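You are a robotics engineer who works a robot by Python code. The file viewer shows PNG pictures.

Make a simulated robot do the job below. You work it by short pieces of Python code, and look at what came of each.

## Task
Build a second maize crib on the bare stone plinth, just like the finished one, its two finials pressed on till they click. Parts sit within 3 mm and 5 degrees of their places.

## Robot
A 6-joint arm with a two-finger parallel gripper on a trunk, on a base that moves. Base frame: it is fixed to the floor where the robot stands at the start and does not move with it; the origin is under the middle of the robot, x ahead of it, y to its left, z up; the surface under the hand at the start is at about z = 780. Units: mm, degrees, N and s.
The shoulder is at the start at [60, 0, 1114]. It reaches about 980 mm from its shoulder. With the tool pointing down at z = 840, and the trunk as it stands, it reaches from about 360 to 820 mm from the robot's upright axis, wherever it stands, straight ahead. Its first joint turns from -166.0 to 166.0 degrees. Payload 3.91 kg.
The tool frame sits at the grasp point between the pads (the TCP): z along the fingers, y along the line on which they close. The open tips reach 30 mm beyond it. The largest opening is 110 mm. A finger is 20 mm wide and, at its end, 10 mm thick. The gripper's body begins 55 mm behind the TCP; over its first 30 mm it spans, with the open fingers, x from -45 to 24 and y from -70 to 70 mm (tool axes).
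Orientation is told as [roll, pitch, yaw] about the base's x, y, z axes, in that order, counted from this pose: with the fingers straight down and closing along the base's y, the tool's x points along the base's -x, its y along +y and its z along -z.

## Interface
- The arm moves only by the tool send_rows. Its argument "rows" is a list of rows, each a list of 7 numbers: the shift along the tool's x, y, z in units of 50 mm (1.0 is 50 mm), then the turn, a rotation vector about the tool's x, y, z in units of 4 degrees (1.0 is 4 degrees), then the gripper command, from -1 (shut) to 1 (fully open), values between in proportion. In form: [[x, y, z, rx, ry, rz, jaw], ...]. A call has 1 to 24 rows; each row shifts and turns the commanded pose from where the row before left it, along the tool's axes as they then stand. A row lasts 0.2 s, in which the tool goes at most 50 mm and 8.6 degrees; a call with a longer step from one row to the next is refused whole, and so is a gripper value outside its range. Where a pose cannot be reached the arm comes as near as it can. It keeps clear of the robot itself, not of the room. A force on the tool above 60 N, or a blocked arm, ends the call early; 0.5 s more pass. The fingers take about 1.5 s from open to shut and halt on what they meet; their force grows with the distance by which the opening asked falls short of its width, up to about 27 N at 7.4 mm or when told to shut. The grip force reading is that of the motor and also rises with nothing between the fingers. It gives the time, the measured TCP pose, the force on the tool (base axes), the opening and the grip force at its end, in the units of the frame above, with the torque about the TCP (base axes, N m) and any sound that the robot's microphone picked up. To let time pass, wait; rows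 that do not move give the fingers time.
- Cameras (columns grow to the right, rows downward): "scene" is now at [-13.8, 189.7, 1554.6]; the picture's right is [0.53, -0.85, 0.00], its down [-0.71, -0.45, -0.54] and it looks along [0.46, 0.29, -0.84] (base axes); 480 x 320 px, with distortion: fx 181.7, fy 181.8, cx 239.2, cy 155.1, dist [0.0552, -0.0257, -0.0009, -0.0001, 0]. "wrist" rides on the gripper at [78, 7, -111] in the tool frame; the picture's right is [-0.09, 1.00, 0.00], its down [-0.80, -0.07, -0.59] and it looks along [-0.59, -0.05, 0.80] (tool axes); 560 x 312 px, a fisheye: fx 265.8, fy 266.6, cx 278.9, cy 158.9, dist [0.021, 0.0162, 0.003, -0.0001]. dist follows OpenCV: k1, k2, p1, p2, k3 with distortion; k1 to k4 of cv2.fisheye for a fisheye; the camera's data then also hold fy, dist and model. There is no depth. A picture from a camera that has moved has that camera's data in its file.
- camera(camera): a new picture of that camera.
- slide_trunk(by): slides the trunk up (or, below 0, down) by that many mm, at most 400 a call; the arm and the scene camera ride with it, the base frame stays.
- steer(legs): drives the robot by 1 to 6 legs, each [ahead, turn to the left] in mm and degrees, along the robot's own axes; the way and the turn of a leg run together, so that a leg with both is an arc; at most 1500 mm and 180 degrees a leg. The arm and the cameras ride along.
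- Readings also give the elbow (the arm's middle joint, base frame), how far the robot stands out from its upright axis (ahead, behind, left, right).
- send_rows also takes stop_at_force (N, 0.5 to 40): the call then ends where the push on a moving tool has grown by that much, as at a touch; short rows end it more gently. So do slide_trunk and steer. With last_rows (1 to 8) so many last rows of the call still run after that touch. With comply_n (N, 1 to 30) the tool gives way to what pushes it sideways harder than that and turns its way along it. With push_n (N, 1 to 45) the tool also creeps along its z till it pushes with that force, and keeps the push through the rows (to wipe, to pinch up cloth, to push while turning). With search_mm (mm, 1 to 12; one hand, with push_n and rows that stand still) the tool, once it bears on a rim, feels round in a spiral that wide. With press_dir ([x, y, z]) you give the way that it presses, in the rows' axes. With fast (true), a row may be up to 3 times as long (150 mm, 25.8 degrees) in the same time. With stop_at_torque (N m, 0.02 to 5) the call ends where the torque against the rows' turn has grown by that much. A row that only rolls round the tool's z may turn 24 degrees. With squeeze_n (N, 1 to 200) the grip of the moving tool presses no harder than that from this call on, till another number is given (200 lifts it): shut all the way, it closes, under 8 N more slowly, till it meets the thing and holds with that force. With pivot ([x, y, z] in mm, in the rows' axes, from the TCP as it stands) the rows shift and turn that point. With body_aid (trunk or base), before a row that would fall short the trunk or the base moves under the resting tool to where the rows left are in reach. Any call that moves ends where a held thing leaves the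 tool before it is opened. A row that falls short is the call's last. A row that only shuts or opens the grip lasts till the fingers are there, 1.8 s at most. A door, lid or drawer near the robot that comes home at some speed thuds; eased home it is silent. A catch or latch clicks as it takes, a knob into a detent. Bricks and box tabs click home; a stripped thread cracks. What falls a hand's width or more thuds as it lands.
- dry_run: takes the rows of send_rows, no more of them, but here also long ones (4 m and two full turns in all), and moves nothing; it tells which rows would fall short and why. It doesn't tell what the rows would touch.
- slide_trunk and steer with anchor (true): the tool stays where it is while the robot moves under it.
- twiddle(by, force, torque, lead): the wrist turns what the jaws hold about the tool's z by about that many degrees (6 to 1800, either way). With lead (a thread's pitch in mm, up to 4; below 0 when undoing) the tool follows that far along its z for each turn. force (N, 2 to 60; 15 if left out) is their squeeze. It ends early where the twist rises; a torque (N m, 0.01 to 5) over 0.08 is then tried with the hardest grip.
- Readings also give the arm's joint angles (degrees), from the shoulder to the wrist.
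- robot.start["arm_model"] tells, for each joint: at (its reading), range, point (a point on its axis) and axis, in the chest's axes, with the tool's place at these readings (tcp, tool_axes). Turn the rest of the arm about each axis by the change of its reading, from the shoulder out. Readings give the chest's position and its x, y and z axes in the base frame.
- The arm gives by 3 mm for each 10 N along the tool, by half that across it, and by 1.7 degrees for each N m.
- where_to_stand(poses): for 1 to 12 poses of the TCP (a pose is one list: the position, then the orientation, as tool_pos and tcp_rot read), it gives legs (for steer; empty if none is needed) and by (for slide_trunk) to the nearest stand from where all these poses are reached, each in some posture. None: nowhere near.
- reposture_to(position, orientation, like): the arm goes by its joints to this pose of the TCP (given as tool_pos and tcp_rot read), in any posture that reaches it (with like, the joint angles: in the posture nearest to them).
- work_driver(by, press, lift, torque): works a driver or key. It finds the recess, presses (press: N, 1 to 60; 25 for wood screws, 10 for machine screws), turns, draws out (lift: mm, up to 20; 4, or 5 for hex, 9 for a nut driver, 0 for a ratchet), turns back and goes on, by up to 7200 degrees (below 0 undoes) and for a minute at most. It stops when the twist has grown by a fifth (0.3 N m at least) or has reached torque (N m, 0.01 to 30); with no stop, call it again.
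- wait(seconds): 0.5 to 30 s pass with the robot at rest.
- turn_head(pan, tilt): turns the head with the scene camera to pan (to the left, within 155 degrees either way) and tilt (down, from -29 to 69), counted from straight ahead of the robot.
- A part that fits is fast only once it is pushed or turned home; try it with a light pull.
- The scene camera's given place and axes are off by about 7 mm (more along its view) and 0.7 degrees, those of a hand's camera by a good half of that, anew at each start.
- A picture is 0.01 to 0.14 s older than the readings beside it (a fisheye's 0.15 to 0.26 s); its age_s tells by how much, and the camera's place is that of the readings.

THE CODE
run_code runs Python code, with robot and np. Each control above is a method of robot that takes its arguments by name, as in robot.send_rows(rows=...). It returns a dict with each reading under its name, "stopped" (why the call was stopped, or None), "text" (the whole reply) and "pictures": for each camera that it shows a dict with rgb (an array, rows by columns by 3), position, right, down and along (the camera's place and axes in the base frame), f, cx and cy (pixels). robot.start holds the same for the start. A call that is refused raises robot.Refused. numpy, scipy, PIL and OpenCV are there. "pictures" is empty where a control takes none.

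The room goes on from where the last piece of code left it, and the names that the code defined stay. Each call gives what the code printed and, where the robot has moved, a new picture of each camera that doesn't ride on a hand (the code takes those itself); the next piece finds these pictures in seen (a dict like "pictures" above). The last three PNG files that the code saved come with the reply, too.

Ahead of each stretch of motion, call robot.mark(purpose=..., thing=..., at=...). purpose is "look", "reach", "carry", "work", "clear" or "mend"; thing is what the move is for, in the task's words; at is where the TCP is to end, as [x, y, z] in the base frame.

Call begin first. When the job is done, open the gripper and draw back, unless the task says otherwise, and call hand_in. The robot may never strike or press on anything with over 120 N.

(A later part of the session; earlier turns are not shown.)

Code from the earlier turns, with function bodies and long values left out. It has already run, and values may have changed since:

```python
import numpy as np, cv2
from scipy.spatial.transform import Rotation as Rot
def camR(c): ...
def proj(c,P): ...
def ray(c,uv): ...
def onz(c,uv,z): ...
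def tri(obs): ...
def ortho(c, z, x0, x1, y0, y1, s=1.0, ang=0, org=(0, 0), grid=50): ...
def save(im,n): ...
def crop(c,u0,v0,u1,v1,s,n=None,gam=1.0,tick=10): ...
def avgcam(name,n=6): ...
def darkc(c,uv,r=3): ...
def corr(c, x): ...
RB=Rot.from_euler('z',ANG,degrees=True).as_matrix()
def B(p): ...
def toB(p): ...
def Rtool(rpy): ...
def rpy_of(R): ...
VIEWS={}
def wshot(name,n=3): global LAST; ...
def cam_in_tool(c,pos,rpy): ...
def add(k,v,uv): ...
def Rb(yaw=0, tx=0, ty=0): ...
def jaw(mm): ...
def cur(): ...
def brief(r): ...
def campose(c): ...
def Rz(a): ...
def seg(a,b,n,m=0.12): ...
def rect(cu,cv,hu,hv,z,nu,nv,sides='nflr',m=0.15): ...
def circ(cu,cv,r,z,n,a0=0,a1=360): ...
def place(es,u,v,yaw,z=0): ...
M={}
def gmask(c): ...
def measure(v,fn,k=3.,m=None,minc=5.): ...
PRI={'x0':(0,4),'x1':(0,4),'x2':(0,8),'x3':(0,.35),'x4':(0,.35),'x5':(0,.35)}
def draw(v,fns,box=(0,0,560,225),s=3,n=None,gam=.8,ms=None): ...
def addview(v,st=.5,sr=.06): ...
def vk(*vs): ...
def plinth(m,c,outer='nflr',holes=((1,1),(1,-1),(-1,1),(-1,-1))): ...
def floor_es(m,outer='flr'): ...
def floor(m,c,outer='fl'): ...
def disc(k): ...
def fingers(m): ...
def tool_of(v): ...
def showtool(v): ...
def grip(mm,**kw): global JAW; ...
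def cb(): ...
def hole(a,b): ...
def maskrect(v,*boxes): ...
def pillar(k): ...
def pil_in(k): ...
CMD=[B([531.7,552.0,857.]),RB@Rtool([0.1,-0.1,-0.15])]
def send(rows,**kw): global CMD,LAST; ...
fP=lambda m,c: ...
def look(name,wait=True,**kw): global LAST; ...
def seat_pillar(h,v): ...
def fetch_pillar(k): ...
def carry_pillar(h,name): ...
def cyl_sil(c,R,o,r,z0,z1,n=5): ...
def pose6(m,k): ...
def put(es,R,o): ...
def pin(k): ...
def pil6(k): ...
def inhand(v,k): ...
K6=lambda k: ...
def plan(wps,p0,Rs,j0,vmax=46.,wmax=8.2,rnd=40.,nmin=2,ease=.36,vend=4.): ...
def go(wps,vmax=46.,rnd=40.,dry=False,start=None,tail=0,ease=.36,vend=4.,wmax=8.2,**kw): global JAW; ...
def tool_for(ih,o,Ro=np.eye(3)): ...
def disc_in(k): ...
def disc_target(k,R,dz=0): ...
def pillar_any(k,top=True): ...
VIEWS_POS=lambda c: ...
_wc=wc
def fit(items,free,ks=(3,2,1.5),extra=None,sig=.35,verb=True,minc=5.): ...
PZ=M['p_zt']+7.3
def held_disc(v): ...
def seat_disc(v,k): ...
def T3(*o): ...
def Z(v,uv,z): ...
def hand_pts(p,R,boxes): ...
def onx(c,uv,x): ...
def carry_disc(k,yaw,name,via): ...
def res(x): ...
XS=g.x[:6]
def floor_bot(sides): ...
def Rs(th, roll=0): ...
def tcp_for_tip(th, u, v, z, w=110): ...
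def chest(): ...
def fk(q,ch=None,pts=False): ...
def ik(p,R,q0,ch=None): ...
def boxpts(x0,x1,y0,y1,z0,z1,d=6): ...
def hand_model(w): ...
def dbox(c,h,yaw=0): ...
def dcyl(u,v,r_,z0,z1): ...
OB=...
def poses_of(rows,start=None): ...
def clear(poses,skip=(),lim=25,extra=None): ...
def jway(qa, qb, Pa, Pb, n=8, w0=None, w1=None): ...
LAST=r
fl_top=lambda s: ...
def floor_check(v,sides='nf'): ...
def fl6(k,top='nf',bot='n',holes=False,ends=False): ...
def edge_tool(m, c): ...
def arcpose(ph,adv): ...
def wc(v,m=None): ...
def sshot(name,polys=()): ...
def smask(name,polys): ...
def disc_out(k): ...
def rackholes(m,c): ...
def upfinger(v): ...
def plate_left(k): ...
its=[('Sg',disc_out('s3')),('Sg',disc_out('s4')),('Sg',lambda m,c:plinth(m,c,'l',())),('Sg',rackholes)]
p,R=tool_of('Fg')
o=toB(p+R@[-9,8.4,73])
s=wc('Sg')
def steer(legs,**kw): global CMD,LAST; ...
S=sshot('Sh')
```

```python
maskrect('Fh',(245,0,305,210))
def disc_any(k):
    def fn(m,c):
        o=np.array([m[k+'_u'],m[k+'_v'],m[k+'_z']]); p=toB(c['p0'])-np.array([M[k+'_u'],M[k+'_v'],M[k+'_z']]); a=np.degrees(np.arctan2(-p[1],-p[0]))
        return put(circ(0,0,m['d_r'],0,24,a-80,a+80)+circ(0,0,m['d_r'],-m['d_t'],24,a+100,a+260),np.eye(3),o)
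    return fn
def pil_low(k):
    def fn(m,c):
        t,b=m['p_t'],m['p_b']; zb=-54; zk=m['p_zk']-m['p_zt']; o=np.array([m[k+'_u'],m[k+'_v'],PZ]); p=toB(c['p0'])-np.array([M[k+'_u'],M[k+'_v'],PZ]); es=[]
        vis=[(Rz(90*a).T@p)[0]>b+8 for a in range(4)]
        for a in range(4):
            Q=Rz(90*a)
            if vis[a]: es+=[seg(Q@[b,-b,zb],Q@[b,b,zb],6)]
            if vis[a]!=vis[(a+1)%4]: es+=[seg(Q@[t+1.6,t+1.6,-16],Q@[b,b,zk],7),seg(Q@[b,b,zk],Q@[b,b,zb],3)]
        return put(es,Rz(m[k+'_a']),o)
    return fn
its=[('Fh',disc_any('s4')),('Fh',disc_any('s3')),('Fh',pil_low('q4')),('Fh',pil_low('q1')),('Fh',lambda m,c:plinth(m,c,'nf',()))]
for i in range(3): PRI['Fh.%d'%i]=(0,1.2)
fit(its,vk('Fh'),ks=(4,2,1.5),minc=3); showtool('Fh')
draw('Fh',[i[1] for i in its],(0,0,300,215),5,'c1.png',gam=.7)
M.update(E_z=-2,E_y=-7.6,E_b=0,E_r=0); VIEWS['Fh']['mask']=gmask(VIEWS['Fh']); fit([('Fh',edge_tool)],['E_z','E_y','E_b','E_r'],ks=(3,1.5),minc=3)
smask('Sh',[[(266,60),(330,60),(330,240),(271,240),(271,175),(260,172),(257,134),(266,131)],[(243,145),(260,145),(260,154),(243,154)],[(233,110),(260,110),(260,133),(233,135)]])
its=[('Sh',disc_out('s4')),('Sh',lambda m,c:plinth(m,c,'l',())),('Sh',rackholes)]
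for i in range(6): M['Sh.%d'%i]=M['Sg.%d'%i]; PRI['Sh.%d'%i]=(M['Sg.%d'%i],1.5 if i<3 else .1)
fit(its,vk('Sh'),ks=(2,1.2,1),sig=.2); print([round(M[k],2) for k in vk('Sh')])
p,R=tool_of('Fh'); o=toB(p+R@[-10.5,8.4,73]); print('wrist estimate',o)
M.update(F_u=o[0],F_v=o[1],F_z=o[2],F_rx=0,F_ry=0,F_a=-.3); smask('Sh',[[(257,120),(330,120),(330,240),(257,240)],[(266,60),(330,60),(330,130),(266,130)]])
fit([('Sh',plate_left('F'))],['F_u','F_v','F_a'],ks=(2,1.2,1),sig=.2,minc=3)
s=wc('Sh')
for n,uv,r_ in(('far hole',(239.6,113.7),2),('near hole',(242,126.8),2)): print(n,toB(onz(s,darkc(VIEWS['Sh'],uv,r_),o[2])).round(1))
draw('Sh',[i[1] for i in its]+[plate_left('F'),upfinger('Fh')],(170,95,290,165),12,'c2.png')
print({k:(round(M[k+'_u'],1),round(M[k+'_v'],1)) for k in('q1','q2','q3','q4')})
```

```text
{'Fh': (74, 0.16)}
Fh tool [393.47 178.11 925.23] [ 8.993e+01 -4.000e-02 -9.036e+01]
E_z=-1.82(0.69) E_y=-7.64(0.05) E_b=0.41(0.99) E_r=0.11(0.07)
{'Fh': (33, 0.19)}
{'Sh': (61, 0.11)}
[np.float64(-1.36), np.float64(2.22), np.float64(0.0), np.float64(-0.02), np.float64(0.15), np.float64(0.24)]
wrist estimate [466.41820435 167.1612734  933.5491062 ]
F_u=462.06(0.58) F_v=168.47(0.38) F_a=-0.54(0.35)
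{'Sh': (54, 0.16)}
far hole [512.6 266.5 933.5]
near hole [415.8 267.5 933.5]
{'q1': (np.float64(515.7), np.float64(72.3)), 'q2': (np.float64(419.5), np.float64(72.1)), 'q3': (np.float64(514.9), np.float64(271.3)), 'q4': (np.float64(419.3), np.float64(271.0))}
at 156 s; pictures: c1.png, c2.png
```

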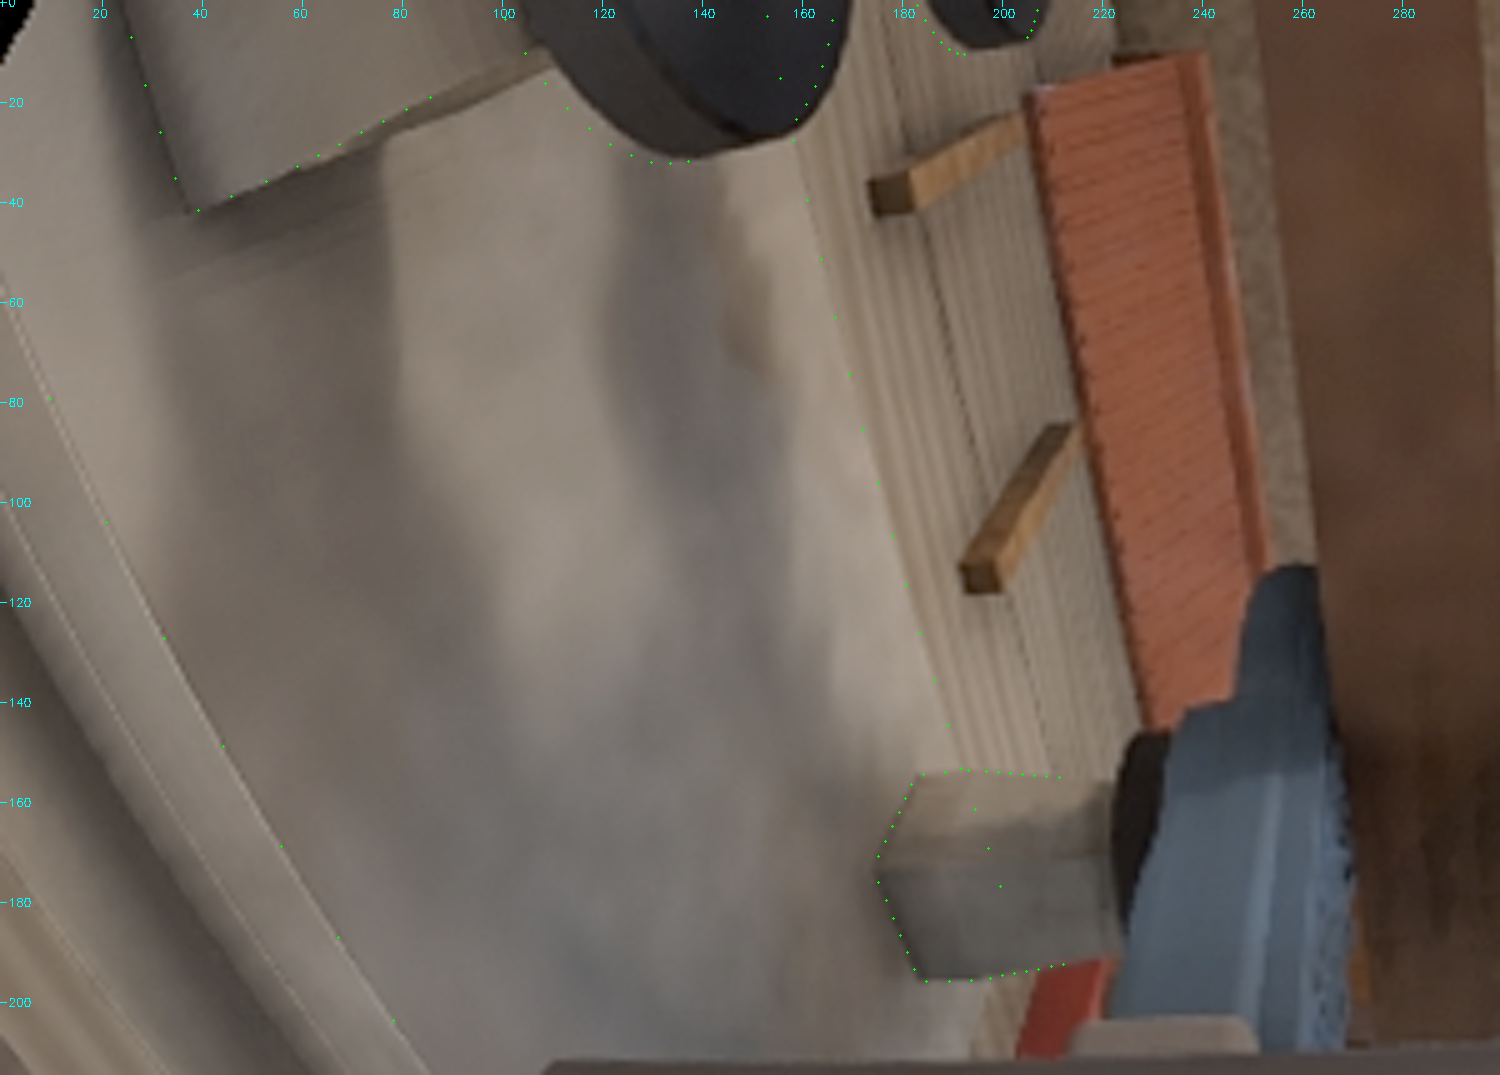

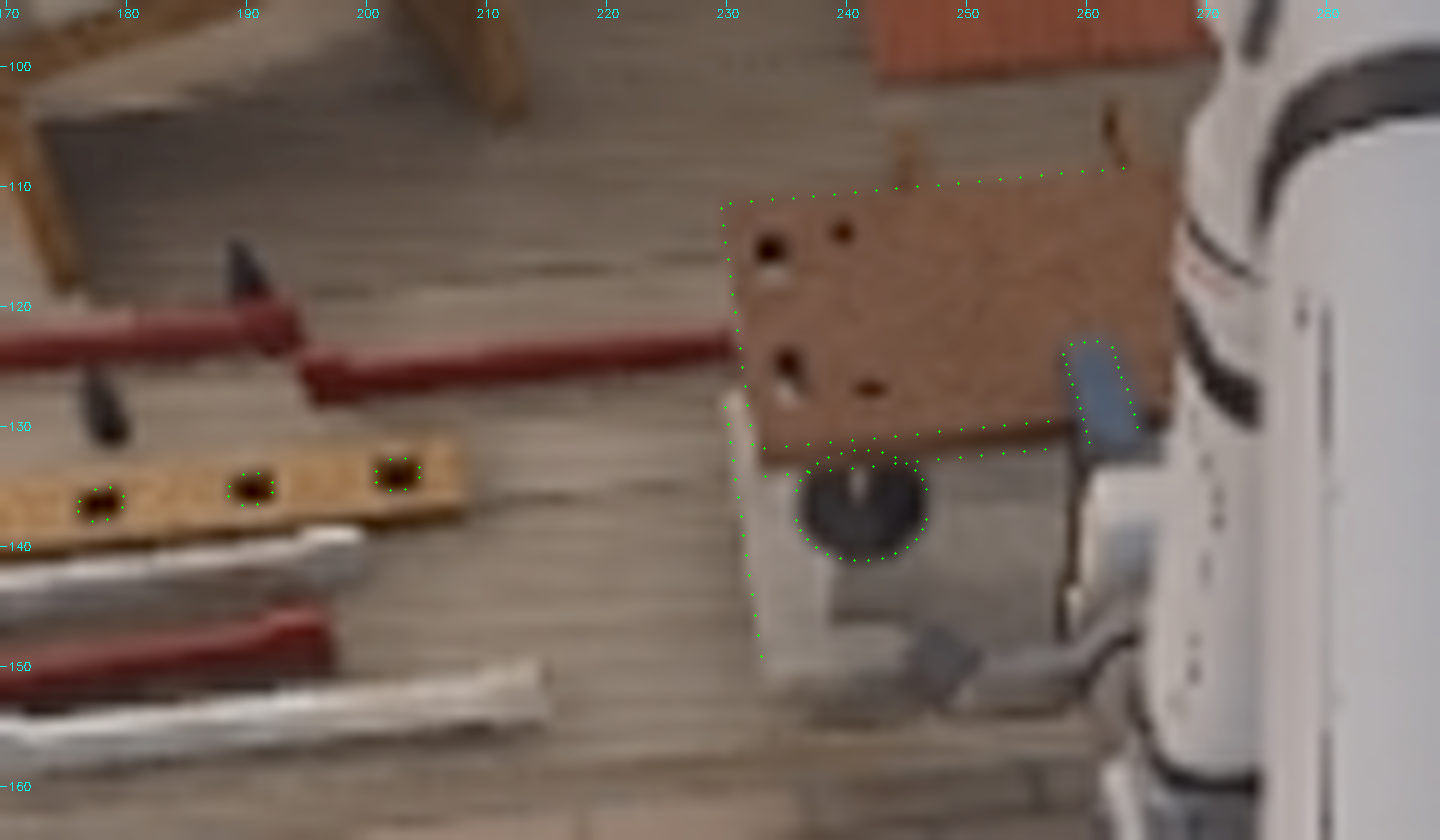

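```python
c0=cb(); Rn=Rz(.6)@CMD[1]
go([(c0+[1.3,3.1,-14],Rn),(c0+[1.3,3.1,-31],)],vmax=10,vend=3,rnd=5)
c=look('Fi',gam=.7); maskrect('Fi',(245,0,305,210))
for i in range(3): PRI['Fi.%d'%i]=(M['Fh.%d'%i],1.2); M['Fi.%d'%i]=M['Fh.%d'%i]
its=[('Fi',disc_any('s4')),('Fi',disc_any('s3')),('Fi',pil_low('q4')),('Fi',pil_low('q1')),('Fi',lambda m,c:plinth(m,c,'nf',()))]
fit(its,vk('Fi'),ks=(4,2,1.5),minc=3); showtool('Fi')
p,R=tool_of('Fi'); print('plate centre',toB(p+R@[-10.2,-7.6,72.7]).round(1))
```

```text
rows 6
t 158.1 tcp(b) [396.3 181.8 894.6] rpy(b) [ 89.9  -0.1 -89.9] F(b) [ 0.1 -1.  -5. ] M(b) [0.04 0.34 0.01] w 16.1 gf 27.1 stop None
   > joints allow a turn about the tool's z of: [80.0, -260.0]
   cmd [398.3 180.1 897. ] [ 90.     0.   -89.39]
mean force [-0.71 -0.14 -4.4 ] M [ 0.076  0.337 -0.01 ]
Fi cam-derived tcp [396.13 182.65 895.8 ] [ 8.984e+01 -2.000e-02 -8.970e+01]
{'Fi': (72, 0.41)}
Fi tool [395.7  181.77 892.02] [ 89.98  -0.12 -89.82]
plate centre [468.4 171.8 884.4]
at 159 s; pictures: scene, Fi.png
```

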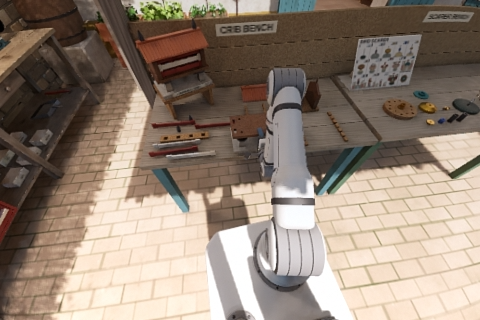

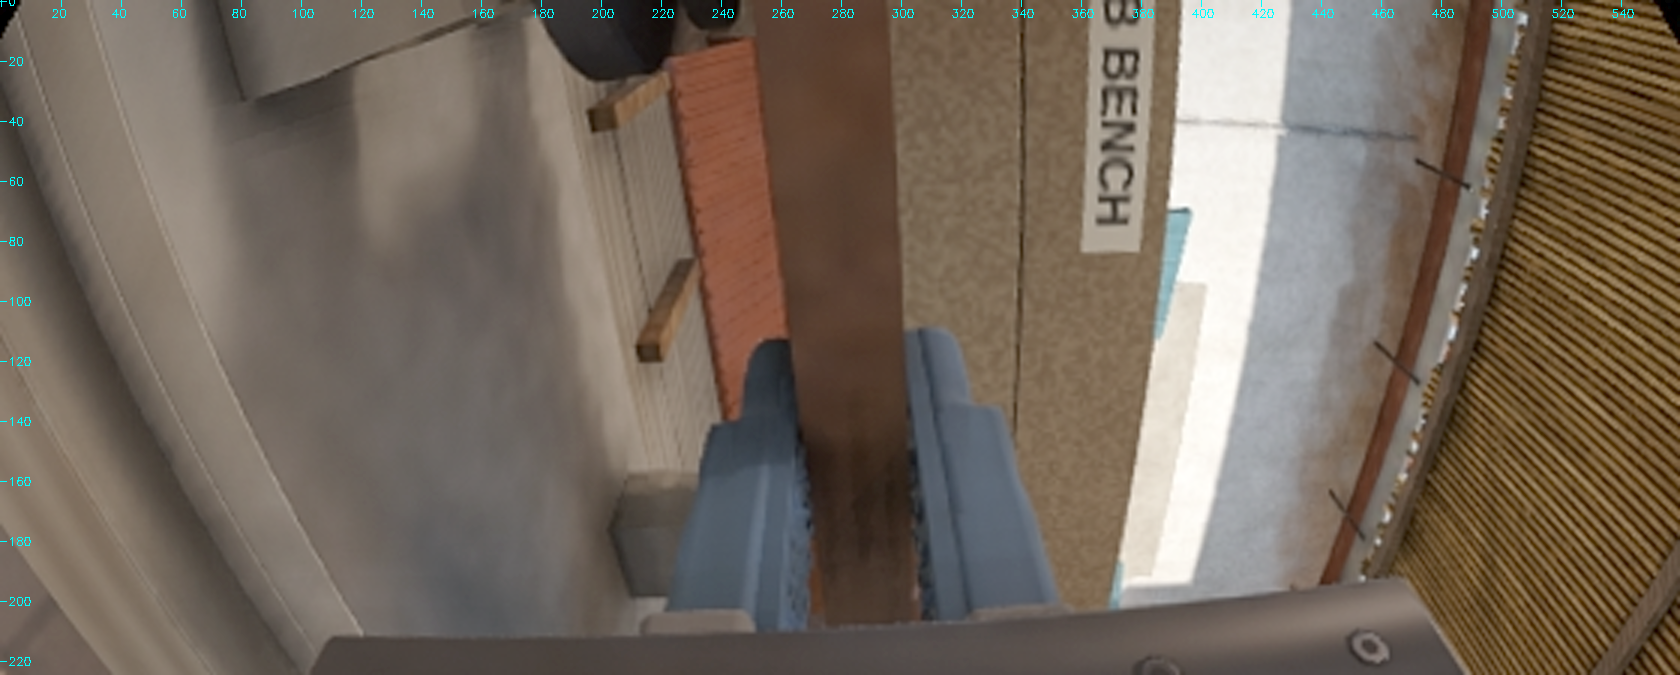

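```python
go([(cb()+[0,0,-21],)],vmax=3,vend=3,stop_at_force=8)
c=look('Fj',gam=.7)
S=sshot('Sj'); crop(S,200,100,290,165,12,'c1.png',.8)
```

```text
rows 7
t 160.8 tcp(b) [395.9 180.6 878.1] rpy(b) [ 90.2  -0.  -89.7] F(b) [ 0.4 -0.3 -1.1] M(b) [0.06 0.32 0.01] w 16.1 gf 26.9 stop stopped in row 7: the force on the tool changed by as much as was asked; the commanded pose now lies on the row's line, as far along as the tool got
   > joints allow a turn about the tool's z of: [80.0, -260.0]
   > stopped in row 7: the force on the tool changed by as much as was asked; the commanded pose now lies on the row's line, as far along as the tool got
   cmd [398.3 180.1 878.1] [ 90.     0.   -89.39]
mean force [ 1.   -0.96 -1.2 ] M [ 0.033  0.311 -0.03 ]
Fj cam-derived tcp [394.94 182.3  877.64] [ 9.027e+01  6.000e-02 -8.976e+01]
at 161 s; pictures: scene, Fj.png, c1.png
```

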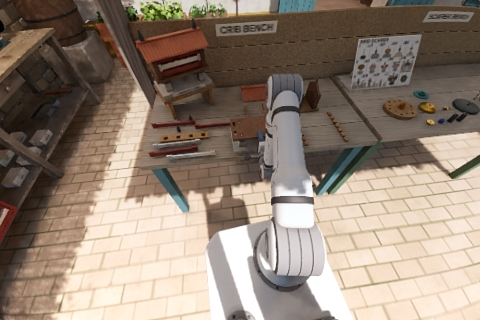

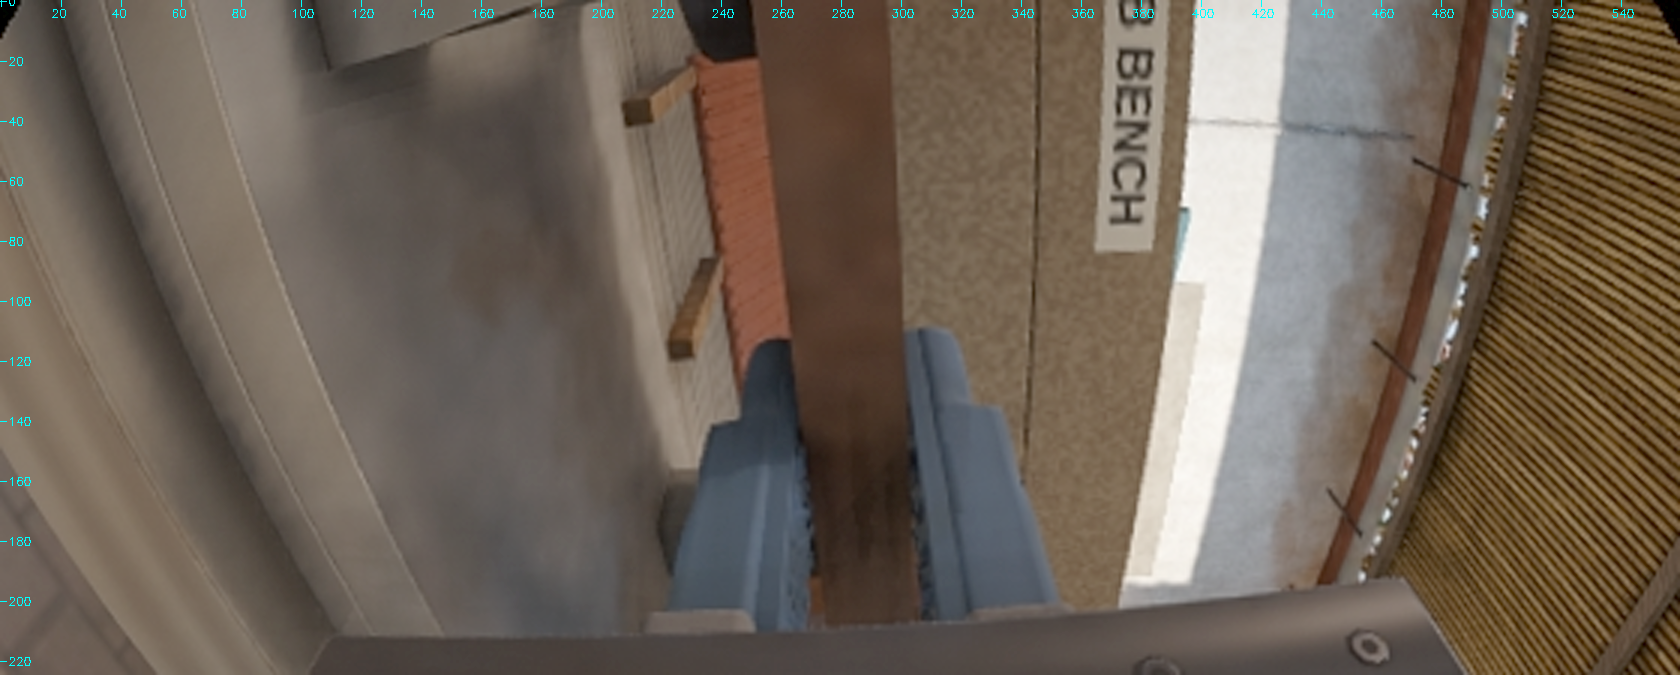

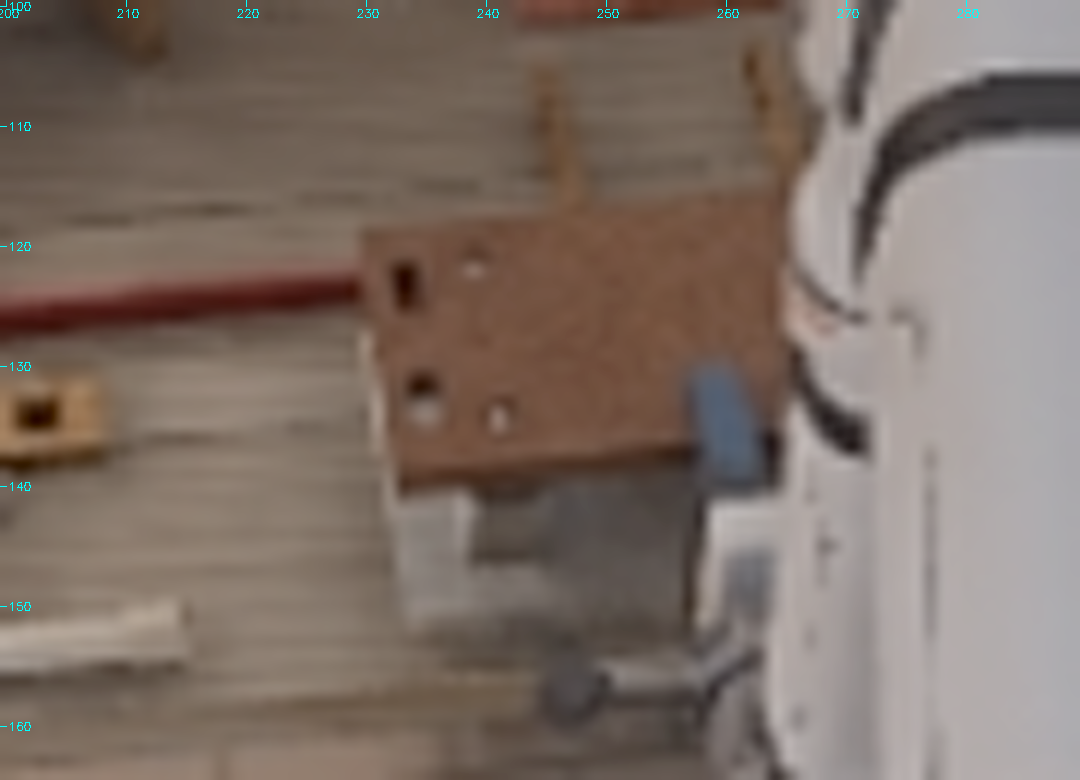

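```python
for v in('D1b','D1d','D2f','D4b'): 
    if v+'.0' not in M: addview(v)
fit([('D1b',lambda m,c:place(circ(0,0,1,0,3),0,0,0))],vk('D1b'),ks=(1,),verb=False)
print('g1 near eave',T3(('W0',(350,147)),('W1',(39.5,142)),('D1a',(127,205))))
print('g1 far eave',Z('W1',(67.5,196),905.7), 'far bottom',Z('W1',(91,165),798.5))
def onv(v,uv,vv):
    c=wc(v); d=toB(ray(c,uv)); p=toB(c['position']); return (p+d*(vv-p[1])/d[1]).round(1)
print('outer face pts',[onv('W1',q,-110.3) for q in((69.5,116),(39.5,142),(44.5,184),(67.5,196),(91,165))])
print('pins',onv('W1',(35,191),-115),onv('W1',(6.5,187),-215),onv('W1',(14,179.5),-215))
for n,q in(('outer post bottom',(172,91)),('',(182.5,89.7)),('inner post',(155,92.5)),('',(163,92.7)),('far inner',(76,108.5)),('',(70,109.5)),('far outer',(64,112)),('face',(187,103)),('face2',(190,116)),('face3',(81,118.5))): print(n,Z('D1a',q,798.5))
crop(VIEWS['D1a'],0,70,210,225,7,'c1.png',.5)
```

```text
g1 near eave (array([ 654. , -113.3,  901.7]), np.float64(3.79))
g1 far eave [ 790.2 -111.7  905.7] far bottom [ 787.1 -109.4  798.5]
outer face pts [array([ 651. , -110.3,  801.8]), array([ 650.9, -110.3,  905.5]), array([ 724.3, -110.3,  942.4]), array([ 789.1, -110.3,  906.7]), array([ 787.7, -110.3,  797.6])]
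pins [ 720.9 -115.   967.2] [ 719.3 -215.   966.6] [ 720.1 -215.   941.3]
outer post bottom [ 660.8 -133.9  798.5]
 [ 651.9 -133.7  798.5]
inner post [ 675.7 -134.9  798.5]
 [ 668.9 -133.7  798.5]
far inner [ 763.8 -134.1  798.5]
 [ 771.9 -134.4  798.5]
far outer [ 781.3 -133.3  798.5]
face [ 651.  -122.3  798.5]
face2 [ 651.4 -110.8  798.5]
face3 [ 763.  -123.4  798.5]
at 161 s; pictures: c1.png
```

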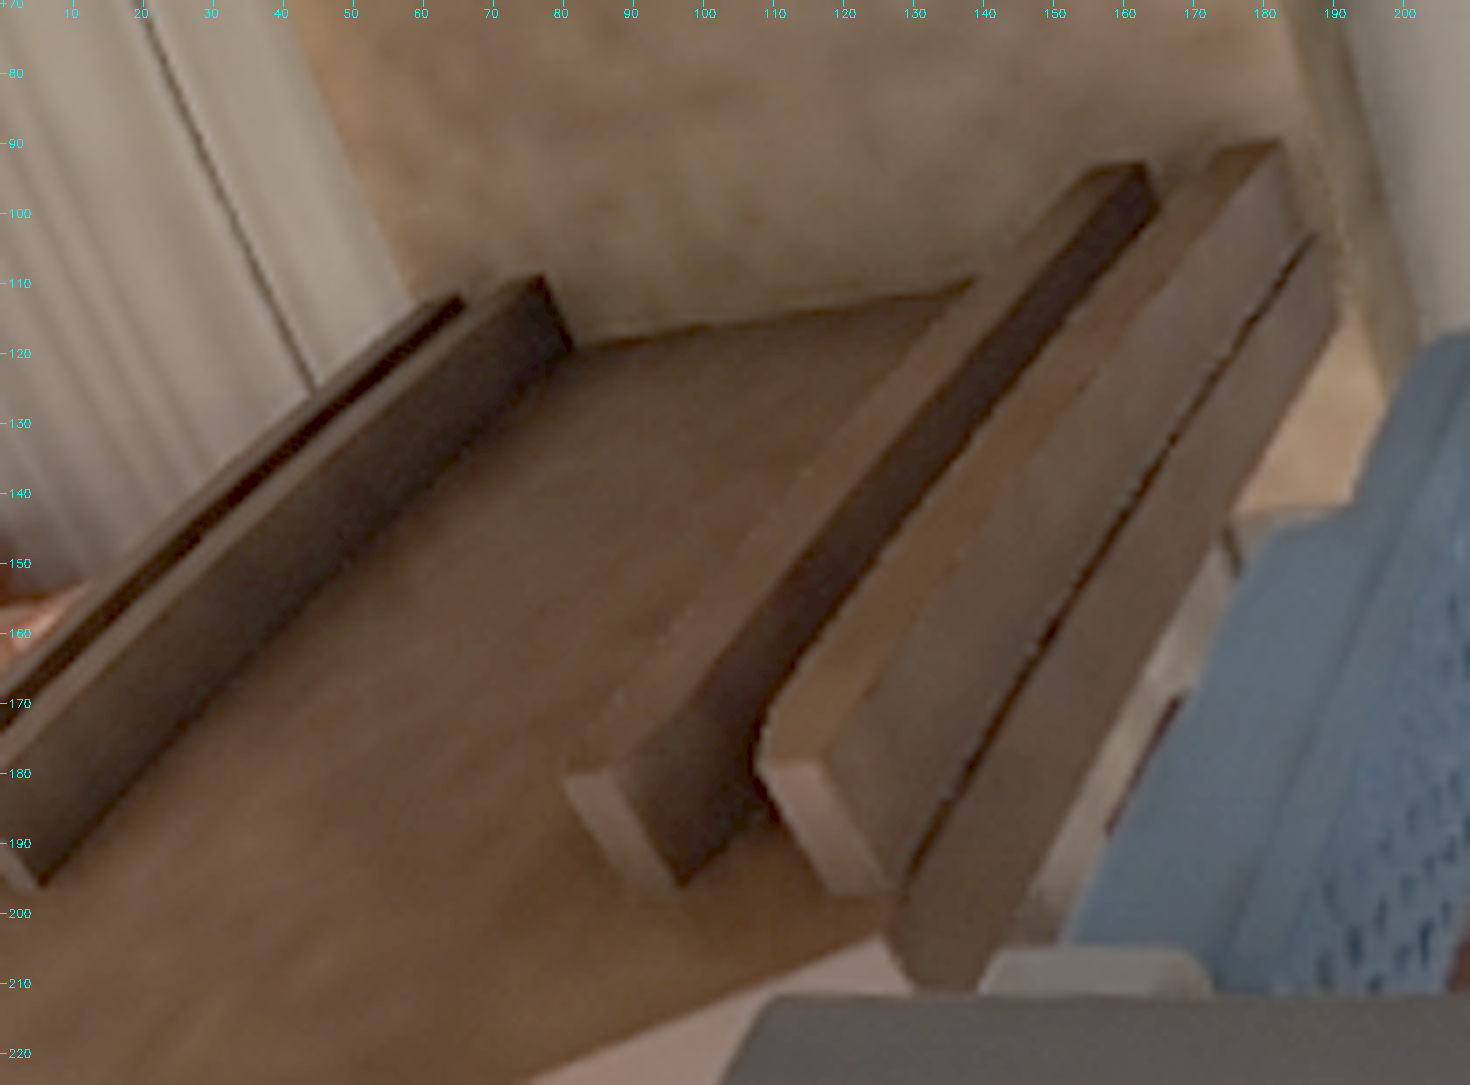

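```python
OB['floor']=dbox([467.5,171.6,873],[75,150,8])
OB['g1']=dbox([720,-122,882],[69,12,85]); OB['g2']=dbox([720,-222,882],[69,12,85])
def after_leg(a,turn):
    x,y,h=LAST['robot x, y, heading']; t=np.radians(turn); hm=np.radians(h)+t/2; L=a*(np.sinc(t/2/np.pi))
    o0=np.array([x,y,0.]); o1=o0+L*np.array([np.cos(hm),np.sin(hm),0]); return o0,o1,Rz(turn)
o0,o1,Q=after_leg(258,-10); print('S after',toB(o1+Rz(LAST['robot x, y, heading'][2]-10)@[63,0,0]))
Hp=toB(o0+Q.T@(B([700,-116.5,1030])-o1)); HR=Q.T@Rb(0); print(Hp)
c0=cb(); Pa=c0+[-48,0,2]; Pm=c0+[-50,0,70]
qm,_=ik(B(Pm),Rs(8),LAST['joint angles']); qb,_=ik(B(Hp),HR,[30,20,0,110,0,50,-30]); print(qm.round(),qb.round())
JW=jway(qm,qb,Pm,Hp,8,34,44); JW[-1]=(Hp,HR,44)
W_=[(Pa,None,32),(Pm,Rs(8),34)]+JW
for w in JW: print(w[0].round(0))
rows,_=plan([(B(w[0]),)+tuple(w[1:]) for w in W_],*CMD,32,rnd=15,ease=.6)
print(len(rows)); clear(poses_of(rows)[1:]); print(robot.dry_run(rows=rows[:24])['text'])
```

```text
S after [116.97950906 223.04548872   0.        ]
[ 4.92394640e+02 -1.89840333e-02  1.03000000e+03]
[ 15.  49.   0. 142. -10. -93.  88.] [ 25.  49.   0.  65.   0.  66. -30.]
[399. 153. 912.]
[442. 124. 889.]
[475.  93. 880.]
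[499.  64. 884.]
[512.  40. 901.]
[515.  20. 932.]
[508.   7. 976.]
[ 492.   -0. 1030.]
23
[((-8.0, 8), ('fingers', 'floor')), ((-8.0, 8), ('tips', 'floor')), ((-4.1, 8), ('body', 'floor')), ((-3.8, 9), ('tips', 'q1disc')), ((-2.0, 11), ('tips', 'q1pin')), ((-1.6, 8), ('fingers', 'q2disc')), ((1.1, 10), ('tips', 'q1pil')), ((3.3, 7), ('tips', 'q2disc')), ((5.4, 8), ('fingers', 'q2pin')), ((5.7, 8), ('body', 'q2disc')), ((6.3, 9), ('body', 'q2pin')), ((8.2, 7), ('fingers', 'q2pil')), ((8.3, 11), ('fingers', 'q1pin')), ((10.2, 10), ('fingers', 'q1disc')), ((11.5, 9), ('cam', 'floor')), ((13.2, 7), ('tips', 'q2pil')), ((18.3, 8), ('body', 'q2pil')), ((23.4, 10), ('fingers', 'q1pil')), ((24.2, 7), ('tips', 'q2pin'))]
every row is in reach
at 161 s; pictures: scene
```

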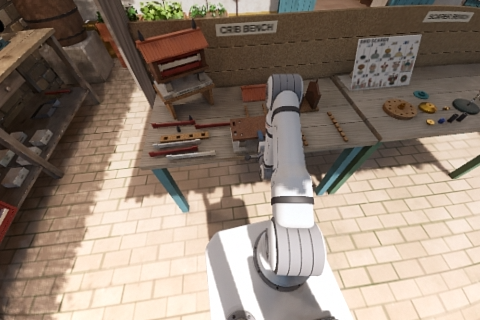

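```python
Sb=toB(chest()[0]+chest()[1][:,0]*60)
def inplane(P,pitch,j7):
    az=np.degrees(np.arctan2(P[1]-Sb[1],P[0]-Sb[0]))
    return Rz(az)@Rs(pitch)@Rot.from_euler('z',j7-90,degrees=True).as_matrix()
azH=np.degrees(np.arctan2(Hp[1]-Sb[1],Hp[0]-Sb[0])); print(azH,rpy_of(RB.T@inplane(Hp,90,qb[6])),rpy_of(RB.T@HR))
W_=[(Pa,None,32),(c0+[-48,-3,45],Rs(8),34)]
for s in np.linspace(.2,1,6):
    P=(c0+[-48,-3,45])*(1-s)+Hp*s+[0,0,35*np.sin(np.pi*s)]
    W_.append((P,inplane(P,8+82*s,88+(qb[6]-88)*s),34+10*s))
W_[-1]=(Hp,HR,44)
rows,_=plan([(B(w[0]),)+tuple(w[1:]) for w in W_],*CMD,32,rnd=15,ease=.6)
print(len(rows)); clear(poses_of(rows)[1:]); print(robot.dry_run(rows=rows[:24])['text'])
q=np.array(LAST['joint angles'])
for p,R,w in poses_of(rows): q,e=ik(p,R,q); print(q.round(0),end=' ')
```

```text
-19.797969175771485 [-1.59027734e-15  0.00000000e+00  9.99159281e+00] [ 0.  0. 10.]
23
[((5.9, 0), ('tips', 'floor'))]
every row is in reach
[  14.   65.    0.  128.  -10. -103.   88.] [  15.   65.    0.  132.  -11. -108.   87.] [ 15.  55.   0. 139. -10. -96.  88.] [ 16.  49.   0. 140.  -9. -86.  83.] [ 15.  44.   0. 139.  -6. -76.  77.] [ 15.  39.   0. 138.  -3. -66.  70.] [ 15.  35.   0. 137.  -0. -56.  62.] [ 16.  32.   0. 134.  -1. -45.  56.] [ 17.  29.   0. 131.  -1. -34.  49.] [ 18.  28.   0. 127.  -1. -24.  42.] [ 19.  27.   0. 123.  -3. -14.  37.] [ 19.  27.   0. 118.  -0.  -5.  27.] [ 20.  28.   0. 113.   8.   5.  11.] [ 21.  29.   0. 107.   2.  14.  10.] [ 22.  31.   0. 102.   1.  23.   5.] [23. 34.  0. 95.  1. 31. -3.] [23. 37.  0. 89.  0. 40. -9.] [ 24.  40.   0.  81.   1.  49. -17.] [ 24.  44.   0.  74.   1.  58. -24.] [ 25.  47.   0.  69.   0.  62. -27.] [ 25.  48.   0.  67.   0.  64. -29.] [ 25.  48.   0.  66.   0.  65. -29.] [ 25.  49.   0.  65.   0.  66. -30.]
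at 161 s; pictures: scene
```

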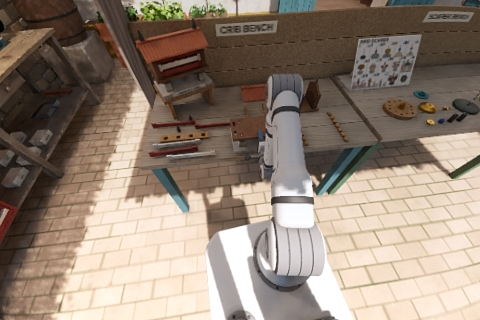

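```python
robot.mark(purpose='clear',thing='floor board',at=list(B(Pa)))
grip(30)
go([(c0+[-47,0,0],None,32)],vmax=20,ease=.6,vend=6)
robot.mark(purpose='reach',thing='first gable',at=list(B([720,-116.5,927])))
go(W_[1:],rnd=15,ease=.6)
c=look('Ga',wait=False,show=True)
steer([[258,-10]])
c=look('Gb'); print(LAST['joint angles'])
```

```text
t 162.7 tcp(b) [396.4 180.7 877.7] rpy(b) [ 90.1   0.1 -89.8] F(b) [ 0.3  0.4 -0.6] M(b) [0.02 0.03 0.01] w 29.9 gf 0.1 stop None
   > mean force: [0.25, 0.2, -0.14]
   > joints allow a turn about the tool's z of: [80.0, -260.0]
   cmd [398.3 180.1 878.1] [ 90.     0.   -89.39]
rows 5
t 164.1 tcp(b) [345.8 180.8 877.8] rpy(b) [ 89.9   0.  -89.8] F(b) [-0.3 -0.1 -0.2] M(b) [ 0.01 -0.02 -0.01] w 32.0 gf 0.1 stop None
   > joints allow a turn about the tool's z of: [80.0, -250.0]
   cmd [351.3 180.1 878.1] [ 90.     0.   -89.39]
rows 22
t 169.2 tcp(b) [4.8730e+02 1.0000e-01 1.0286e+03] rpy(b) [-0.2  0.   9.9] F(b) [-0.3 -0.5 -0.3] M(b) [-0.02 -0.01  0.  ] w 43.9 gf 0.0 stop None
   > joints allow a turn about the tool's z of: [200.0, -140.0]
   cmd [ 492.4   -0.  1030. ] [-0. -0. 10.]
Ga cam-derived tcp [ 4.88240e+02 -6.60000e-01  1.02772e+03] [-0.28  0.01  9.86]
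t 172.0 tcp(b) [ 689.2 -115.  1029.2] rpy(b) [-0.1  0.  -0.5] F(b) [ 1.  -1.3  0.5] M(b) [0.01 0.02 0.  ] w 43.9 gf 0.0 stop None
   base [-53.5, 231.6, 17.3] S(b) [ 106.  225. 1113.] cmd [ 692.6 -116.5 1030. ] [-0.   -0.   -0.41]
mean force [ 0.39  0.16 -0.3 ] M [ 0.041 -0.006  0.01 ]
Gb cam-derived tcp [ 689.79 -114.78 1027.83] [-0.29  0.01 -0.6 ]
[25.0, 48.0, 0.0, 66.6, -0.2, 65.2, -29.7]
at 173 s; pictures: scene, Ga.png, Gb.png
```

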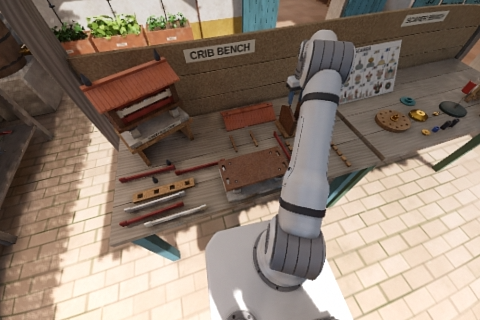

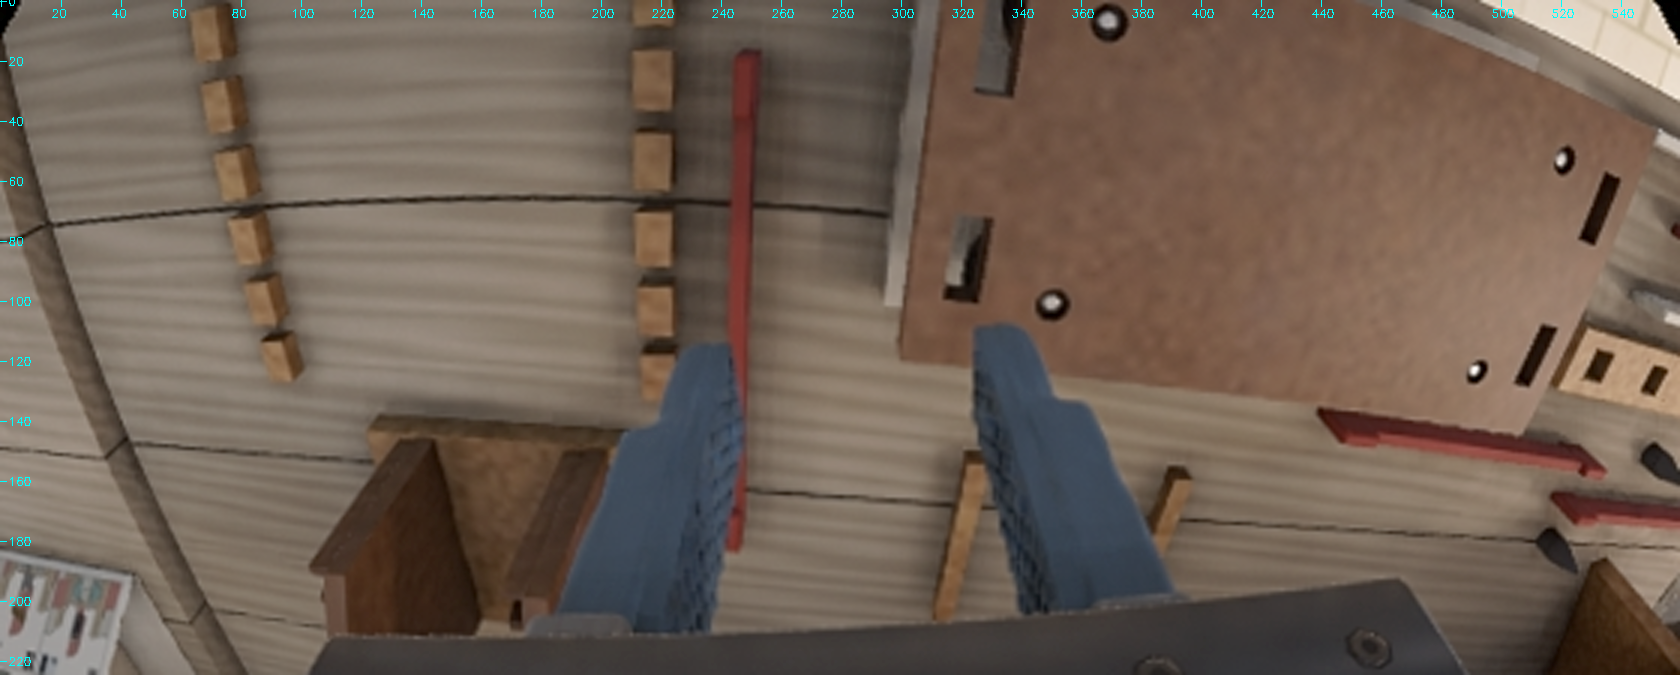

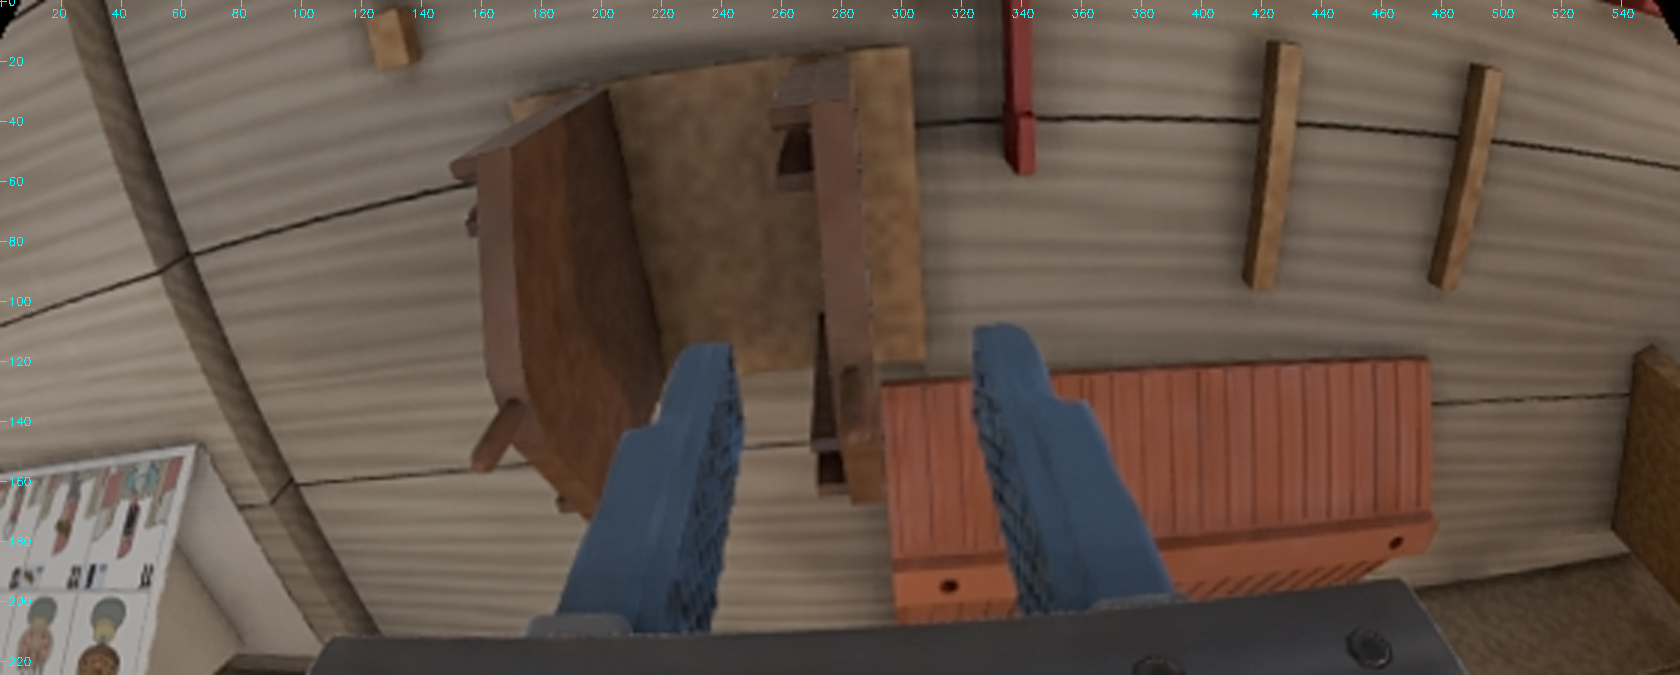

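```python
from scipy.spatial import ConvexHull
def prism(poly,y0,y1):
    # polygon in (x,z), extruded along y: vertices and edges
    n=len(poly); V=np.array([[x,y,z] for y in(y0,y1) for x,z in poly],float)
    E=[(i,(i+1)%n) for i in range(n)]+[(n+i,n+(i+1)%n) for i in range(n)]+[(i,n+i) for i in range(n)]
    return V,E
def boxp(x0,x1,y0,y1,z0,z1): return prism([(x0,z0),(x1,z0),(x1,z1),(x0,z1)],y0,y1)
class Model:
    def __init__(s,k,parts,extra=None,step=7.,occ=(),skip=None):
        s.k,s.parts,s.extra,s.occ=k,parts,extra,occ; s.idx=[]
        for pi,(V,E) in enumerate(parts(M)):
            for a,b in E:
                L=np.linalg.norm(V[a]-V[b])
                if L<3 or (skip and skip(pi,V[a],V[b])): continue
                n=int(np.clip(L/step,2,22)); m_=min(.33,2.5/L)
                s.idx+=[(pi,a,b,t) for t in np.linspace(m_,1-m_,n)]
        off=np.cumsum([0]+[len(V) for V,E in parts(M)]); I=np.array(s.idx)
        s.a=(off[I[:,0].astype(int)]+I[:,1]).astype(int); s.b=(off[I[:,0].astype(int)]+I[:,2]).astype(int); s.t=I[:,3:4]
    def __call__(s,m,c):
        V=np.vstack([v for v,_ in s.parts(m)]); R,o=pose6(m,s.k); D=V[s.b]-V[s.a]
        es=[(V[s.a]+D*s.t,D/np.linalg.norm(D,axis=1,keepdims=True))]
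        if s.extra: es+=s.extra(m,c,R,o)
        return put(es,R,o)
    def hulls(s):
        R,o=pose6(M,s.k); return [ConvexHull(V@R.T+o).equations for V,_ in s.parts(M)]
    def visible(s,c):
        P,_=s(M,c); p=toB(c['position']); D=P-p; L=np.linalg.norm(D,axis=1); vis=np.ones(len(P),bool)
        for H in s.hulls()+[h for o in s.occ for h in o.hulls()]:
            a=H[:,:3]@p+H[:,3]+.15; d=D@H[:,:3].T
            with np.errstate(divide='ignore',invalid='ignore'): t=-a/d
            t0=np.where(d<0,t,-np.inf).max(1); t1=np.where(d>0,t,np.inf).min(1)
            vis&=~((t0<t1)&(t0<1)&(t1>0))
        return vis
_measure=measure
def measure(v,fn,k=3.,m=None,minc=5.):
    e=_measure(v,fn,k,m,minc)
    if hasattr(fn,'visible'):
        c=wc(v); vis=fn.visible(c); e['w']=e['w']*vis
        # drop points whose neighbour edge runs within 2 px of them
        P,T=fn(M,c); uv=proj(c,P@RB.T); n=e['n']; iv=np.where(vis)[0]
        d=uv[None,iv]-uv[:,None]; dn=(d*n[:,None]).sum(2); dt=np.abs(d[...,0]*n[:,None,1]-d[...,1]*n[:,None,0]); par=np.abs(n@n[iv].T)>.95
        e['w']=e['w']*np.where((par&(np.abs(dn)>.5)&(np.abs(dn)<2.2)&(dt<5)).any(1),.2,1)
    return e
def draw(v,fns,box=(0,0,560,225),s=3,n=None,gam=.8):
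    c=wc(v); im=crop(VIEWS[v],*box,s,None,gam,tick=20 if s<6 else 10)
    for fn in fns:
        P=fn(M,c)[0] if callable(fn) else np.atleast_2d(np.array(fn,float))
        if hasattr(fn,'visible'): P=P[fn.visible(c)]
        for q in proj(c,P@RB.T):
            if abs(q).max()<2000: cv2.circle(im,(int((q[0]-box[0]+.5)*s),int((q[1]-box[1]+.5)*s)),1,(0,255,0),-1)
    if n: save(im,n)
    return im
M.update(gw=69,ge=107,ga=143.5,gt=6,gp=11,gh=100,g1i=60.5,g2o=51.5,g2i=43.5,gpr=3.3,gph=168.5,gch=3)
def gparts(m):
    w,t=m['gw'],m['gt']; ps=[prism([(-w,0),(w,0),(w,m['ge']),(0,m['ga']),(-w,m['ge'])],-t,t)]; h=m['gh']; ch=m['gch']
    for s in(1,-1):
        ps+=[prism([(s*w,0),(s*m['g1i'],0),(s*m['g1i'],h-8),(s*(m['g1i']+ch),h),(s*w,h)],-t-m['gp'],-t),prism([(s*m['g2i'],0),(s*m['g2o'],0),(s*m['g2o'],h-8),(s*(m['g2o']-ch),h),(s*m['g2i'],h)],-t-m['gp'],-t)]
    return ps
def gpin(m,c,R,o): return cyl_sil(c,R,o,m['gpr'],m['ga']+3,m['gph']-4,6)+circ(0,0,m['gpr']*.9,m['gph'],8)
def gskip(pi,a,b): return pi>0 and (abs(a[1]+M['gt'])<.01 and abs(b[1]+M['gt'])<.01 and abs(abs(a[0])-M['gw'])<.01 or abs(a[2]-(M['gh']-8))<.01 and abs(b[2]-a[2])<.01)
for k,v_ in(('g1',-116.5),('g2',-216.5)): M.update({k+'_u':720,k+'_v':v_,k+'_z':798.5,k+'_a':0.2,k+'_rx':0,k+'_ry':0})
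G1=Model('g1',gparts,gpin,skip=gskip); G2=Model('g2',gparts,gpin,skip=gskip,occ=(G1,)); G1.occ=(G2,)
for v in('Gb','Ga','D1a'):
    for i in range(3): PRI[v+'.%d'%i]=(0,.8)
gits=[(v,g) for v in('Gb','W0','W1','D1a','D2a') for g in(G1,G2)]+[('D1a',disc('d1'))]
GF='gw ge ga gt gp gh g1i g2o g2i gpr gph gch g1_u g1_v g1_z g1_a g2_u g2_v g2_z g2_a'.split()
fit(gits,GF+vk('Gb','D1a'),ks=(3,2,1.5),minc=3); showtool('Gb')
draw('Gb',[G1,G2],(140,0,320,185),6,'c1.png',.6); draw('D1a',[G1,G2],(0,70,210,225),6,'c2.png',.5)
```

```text
gw=69.25(0.08) ge=109.35(0.18) ga=149.08(0.24) gt=5.82(0.03) gp=12.03(0.06) gh=104.99(0.16) g1i=60.17(0.12) g2o=50.96(0.12) g2i=43.18(0.14) gpr=3.88(0.07) gph=169.79(0.34) gch=2.57(0.13) g1_u=720.22(0.11) g1_v=-115.73(0.06) g1_z=797.15(0.13) g1_a=0.16(0.04) g2_u=720.51(0.14) g2_v=-215.13(0.09) g2_z=796.97(0.19) g2_a=0.15(0.06)
{'Gb': (257, 0.28), 'W0': (139, 0.17), 'W1': (148, 0.18), 'D1a': (221, 0.17), 'D2a': (141, 0.16)}
Gb tool [ 688.6  -113.65 1027.22] [-0.21 -0.01 -0.64]
at 173 s; pictures: c1.png, c2.png
```

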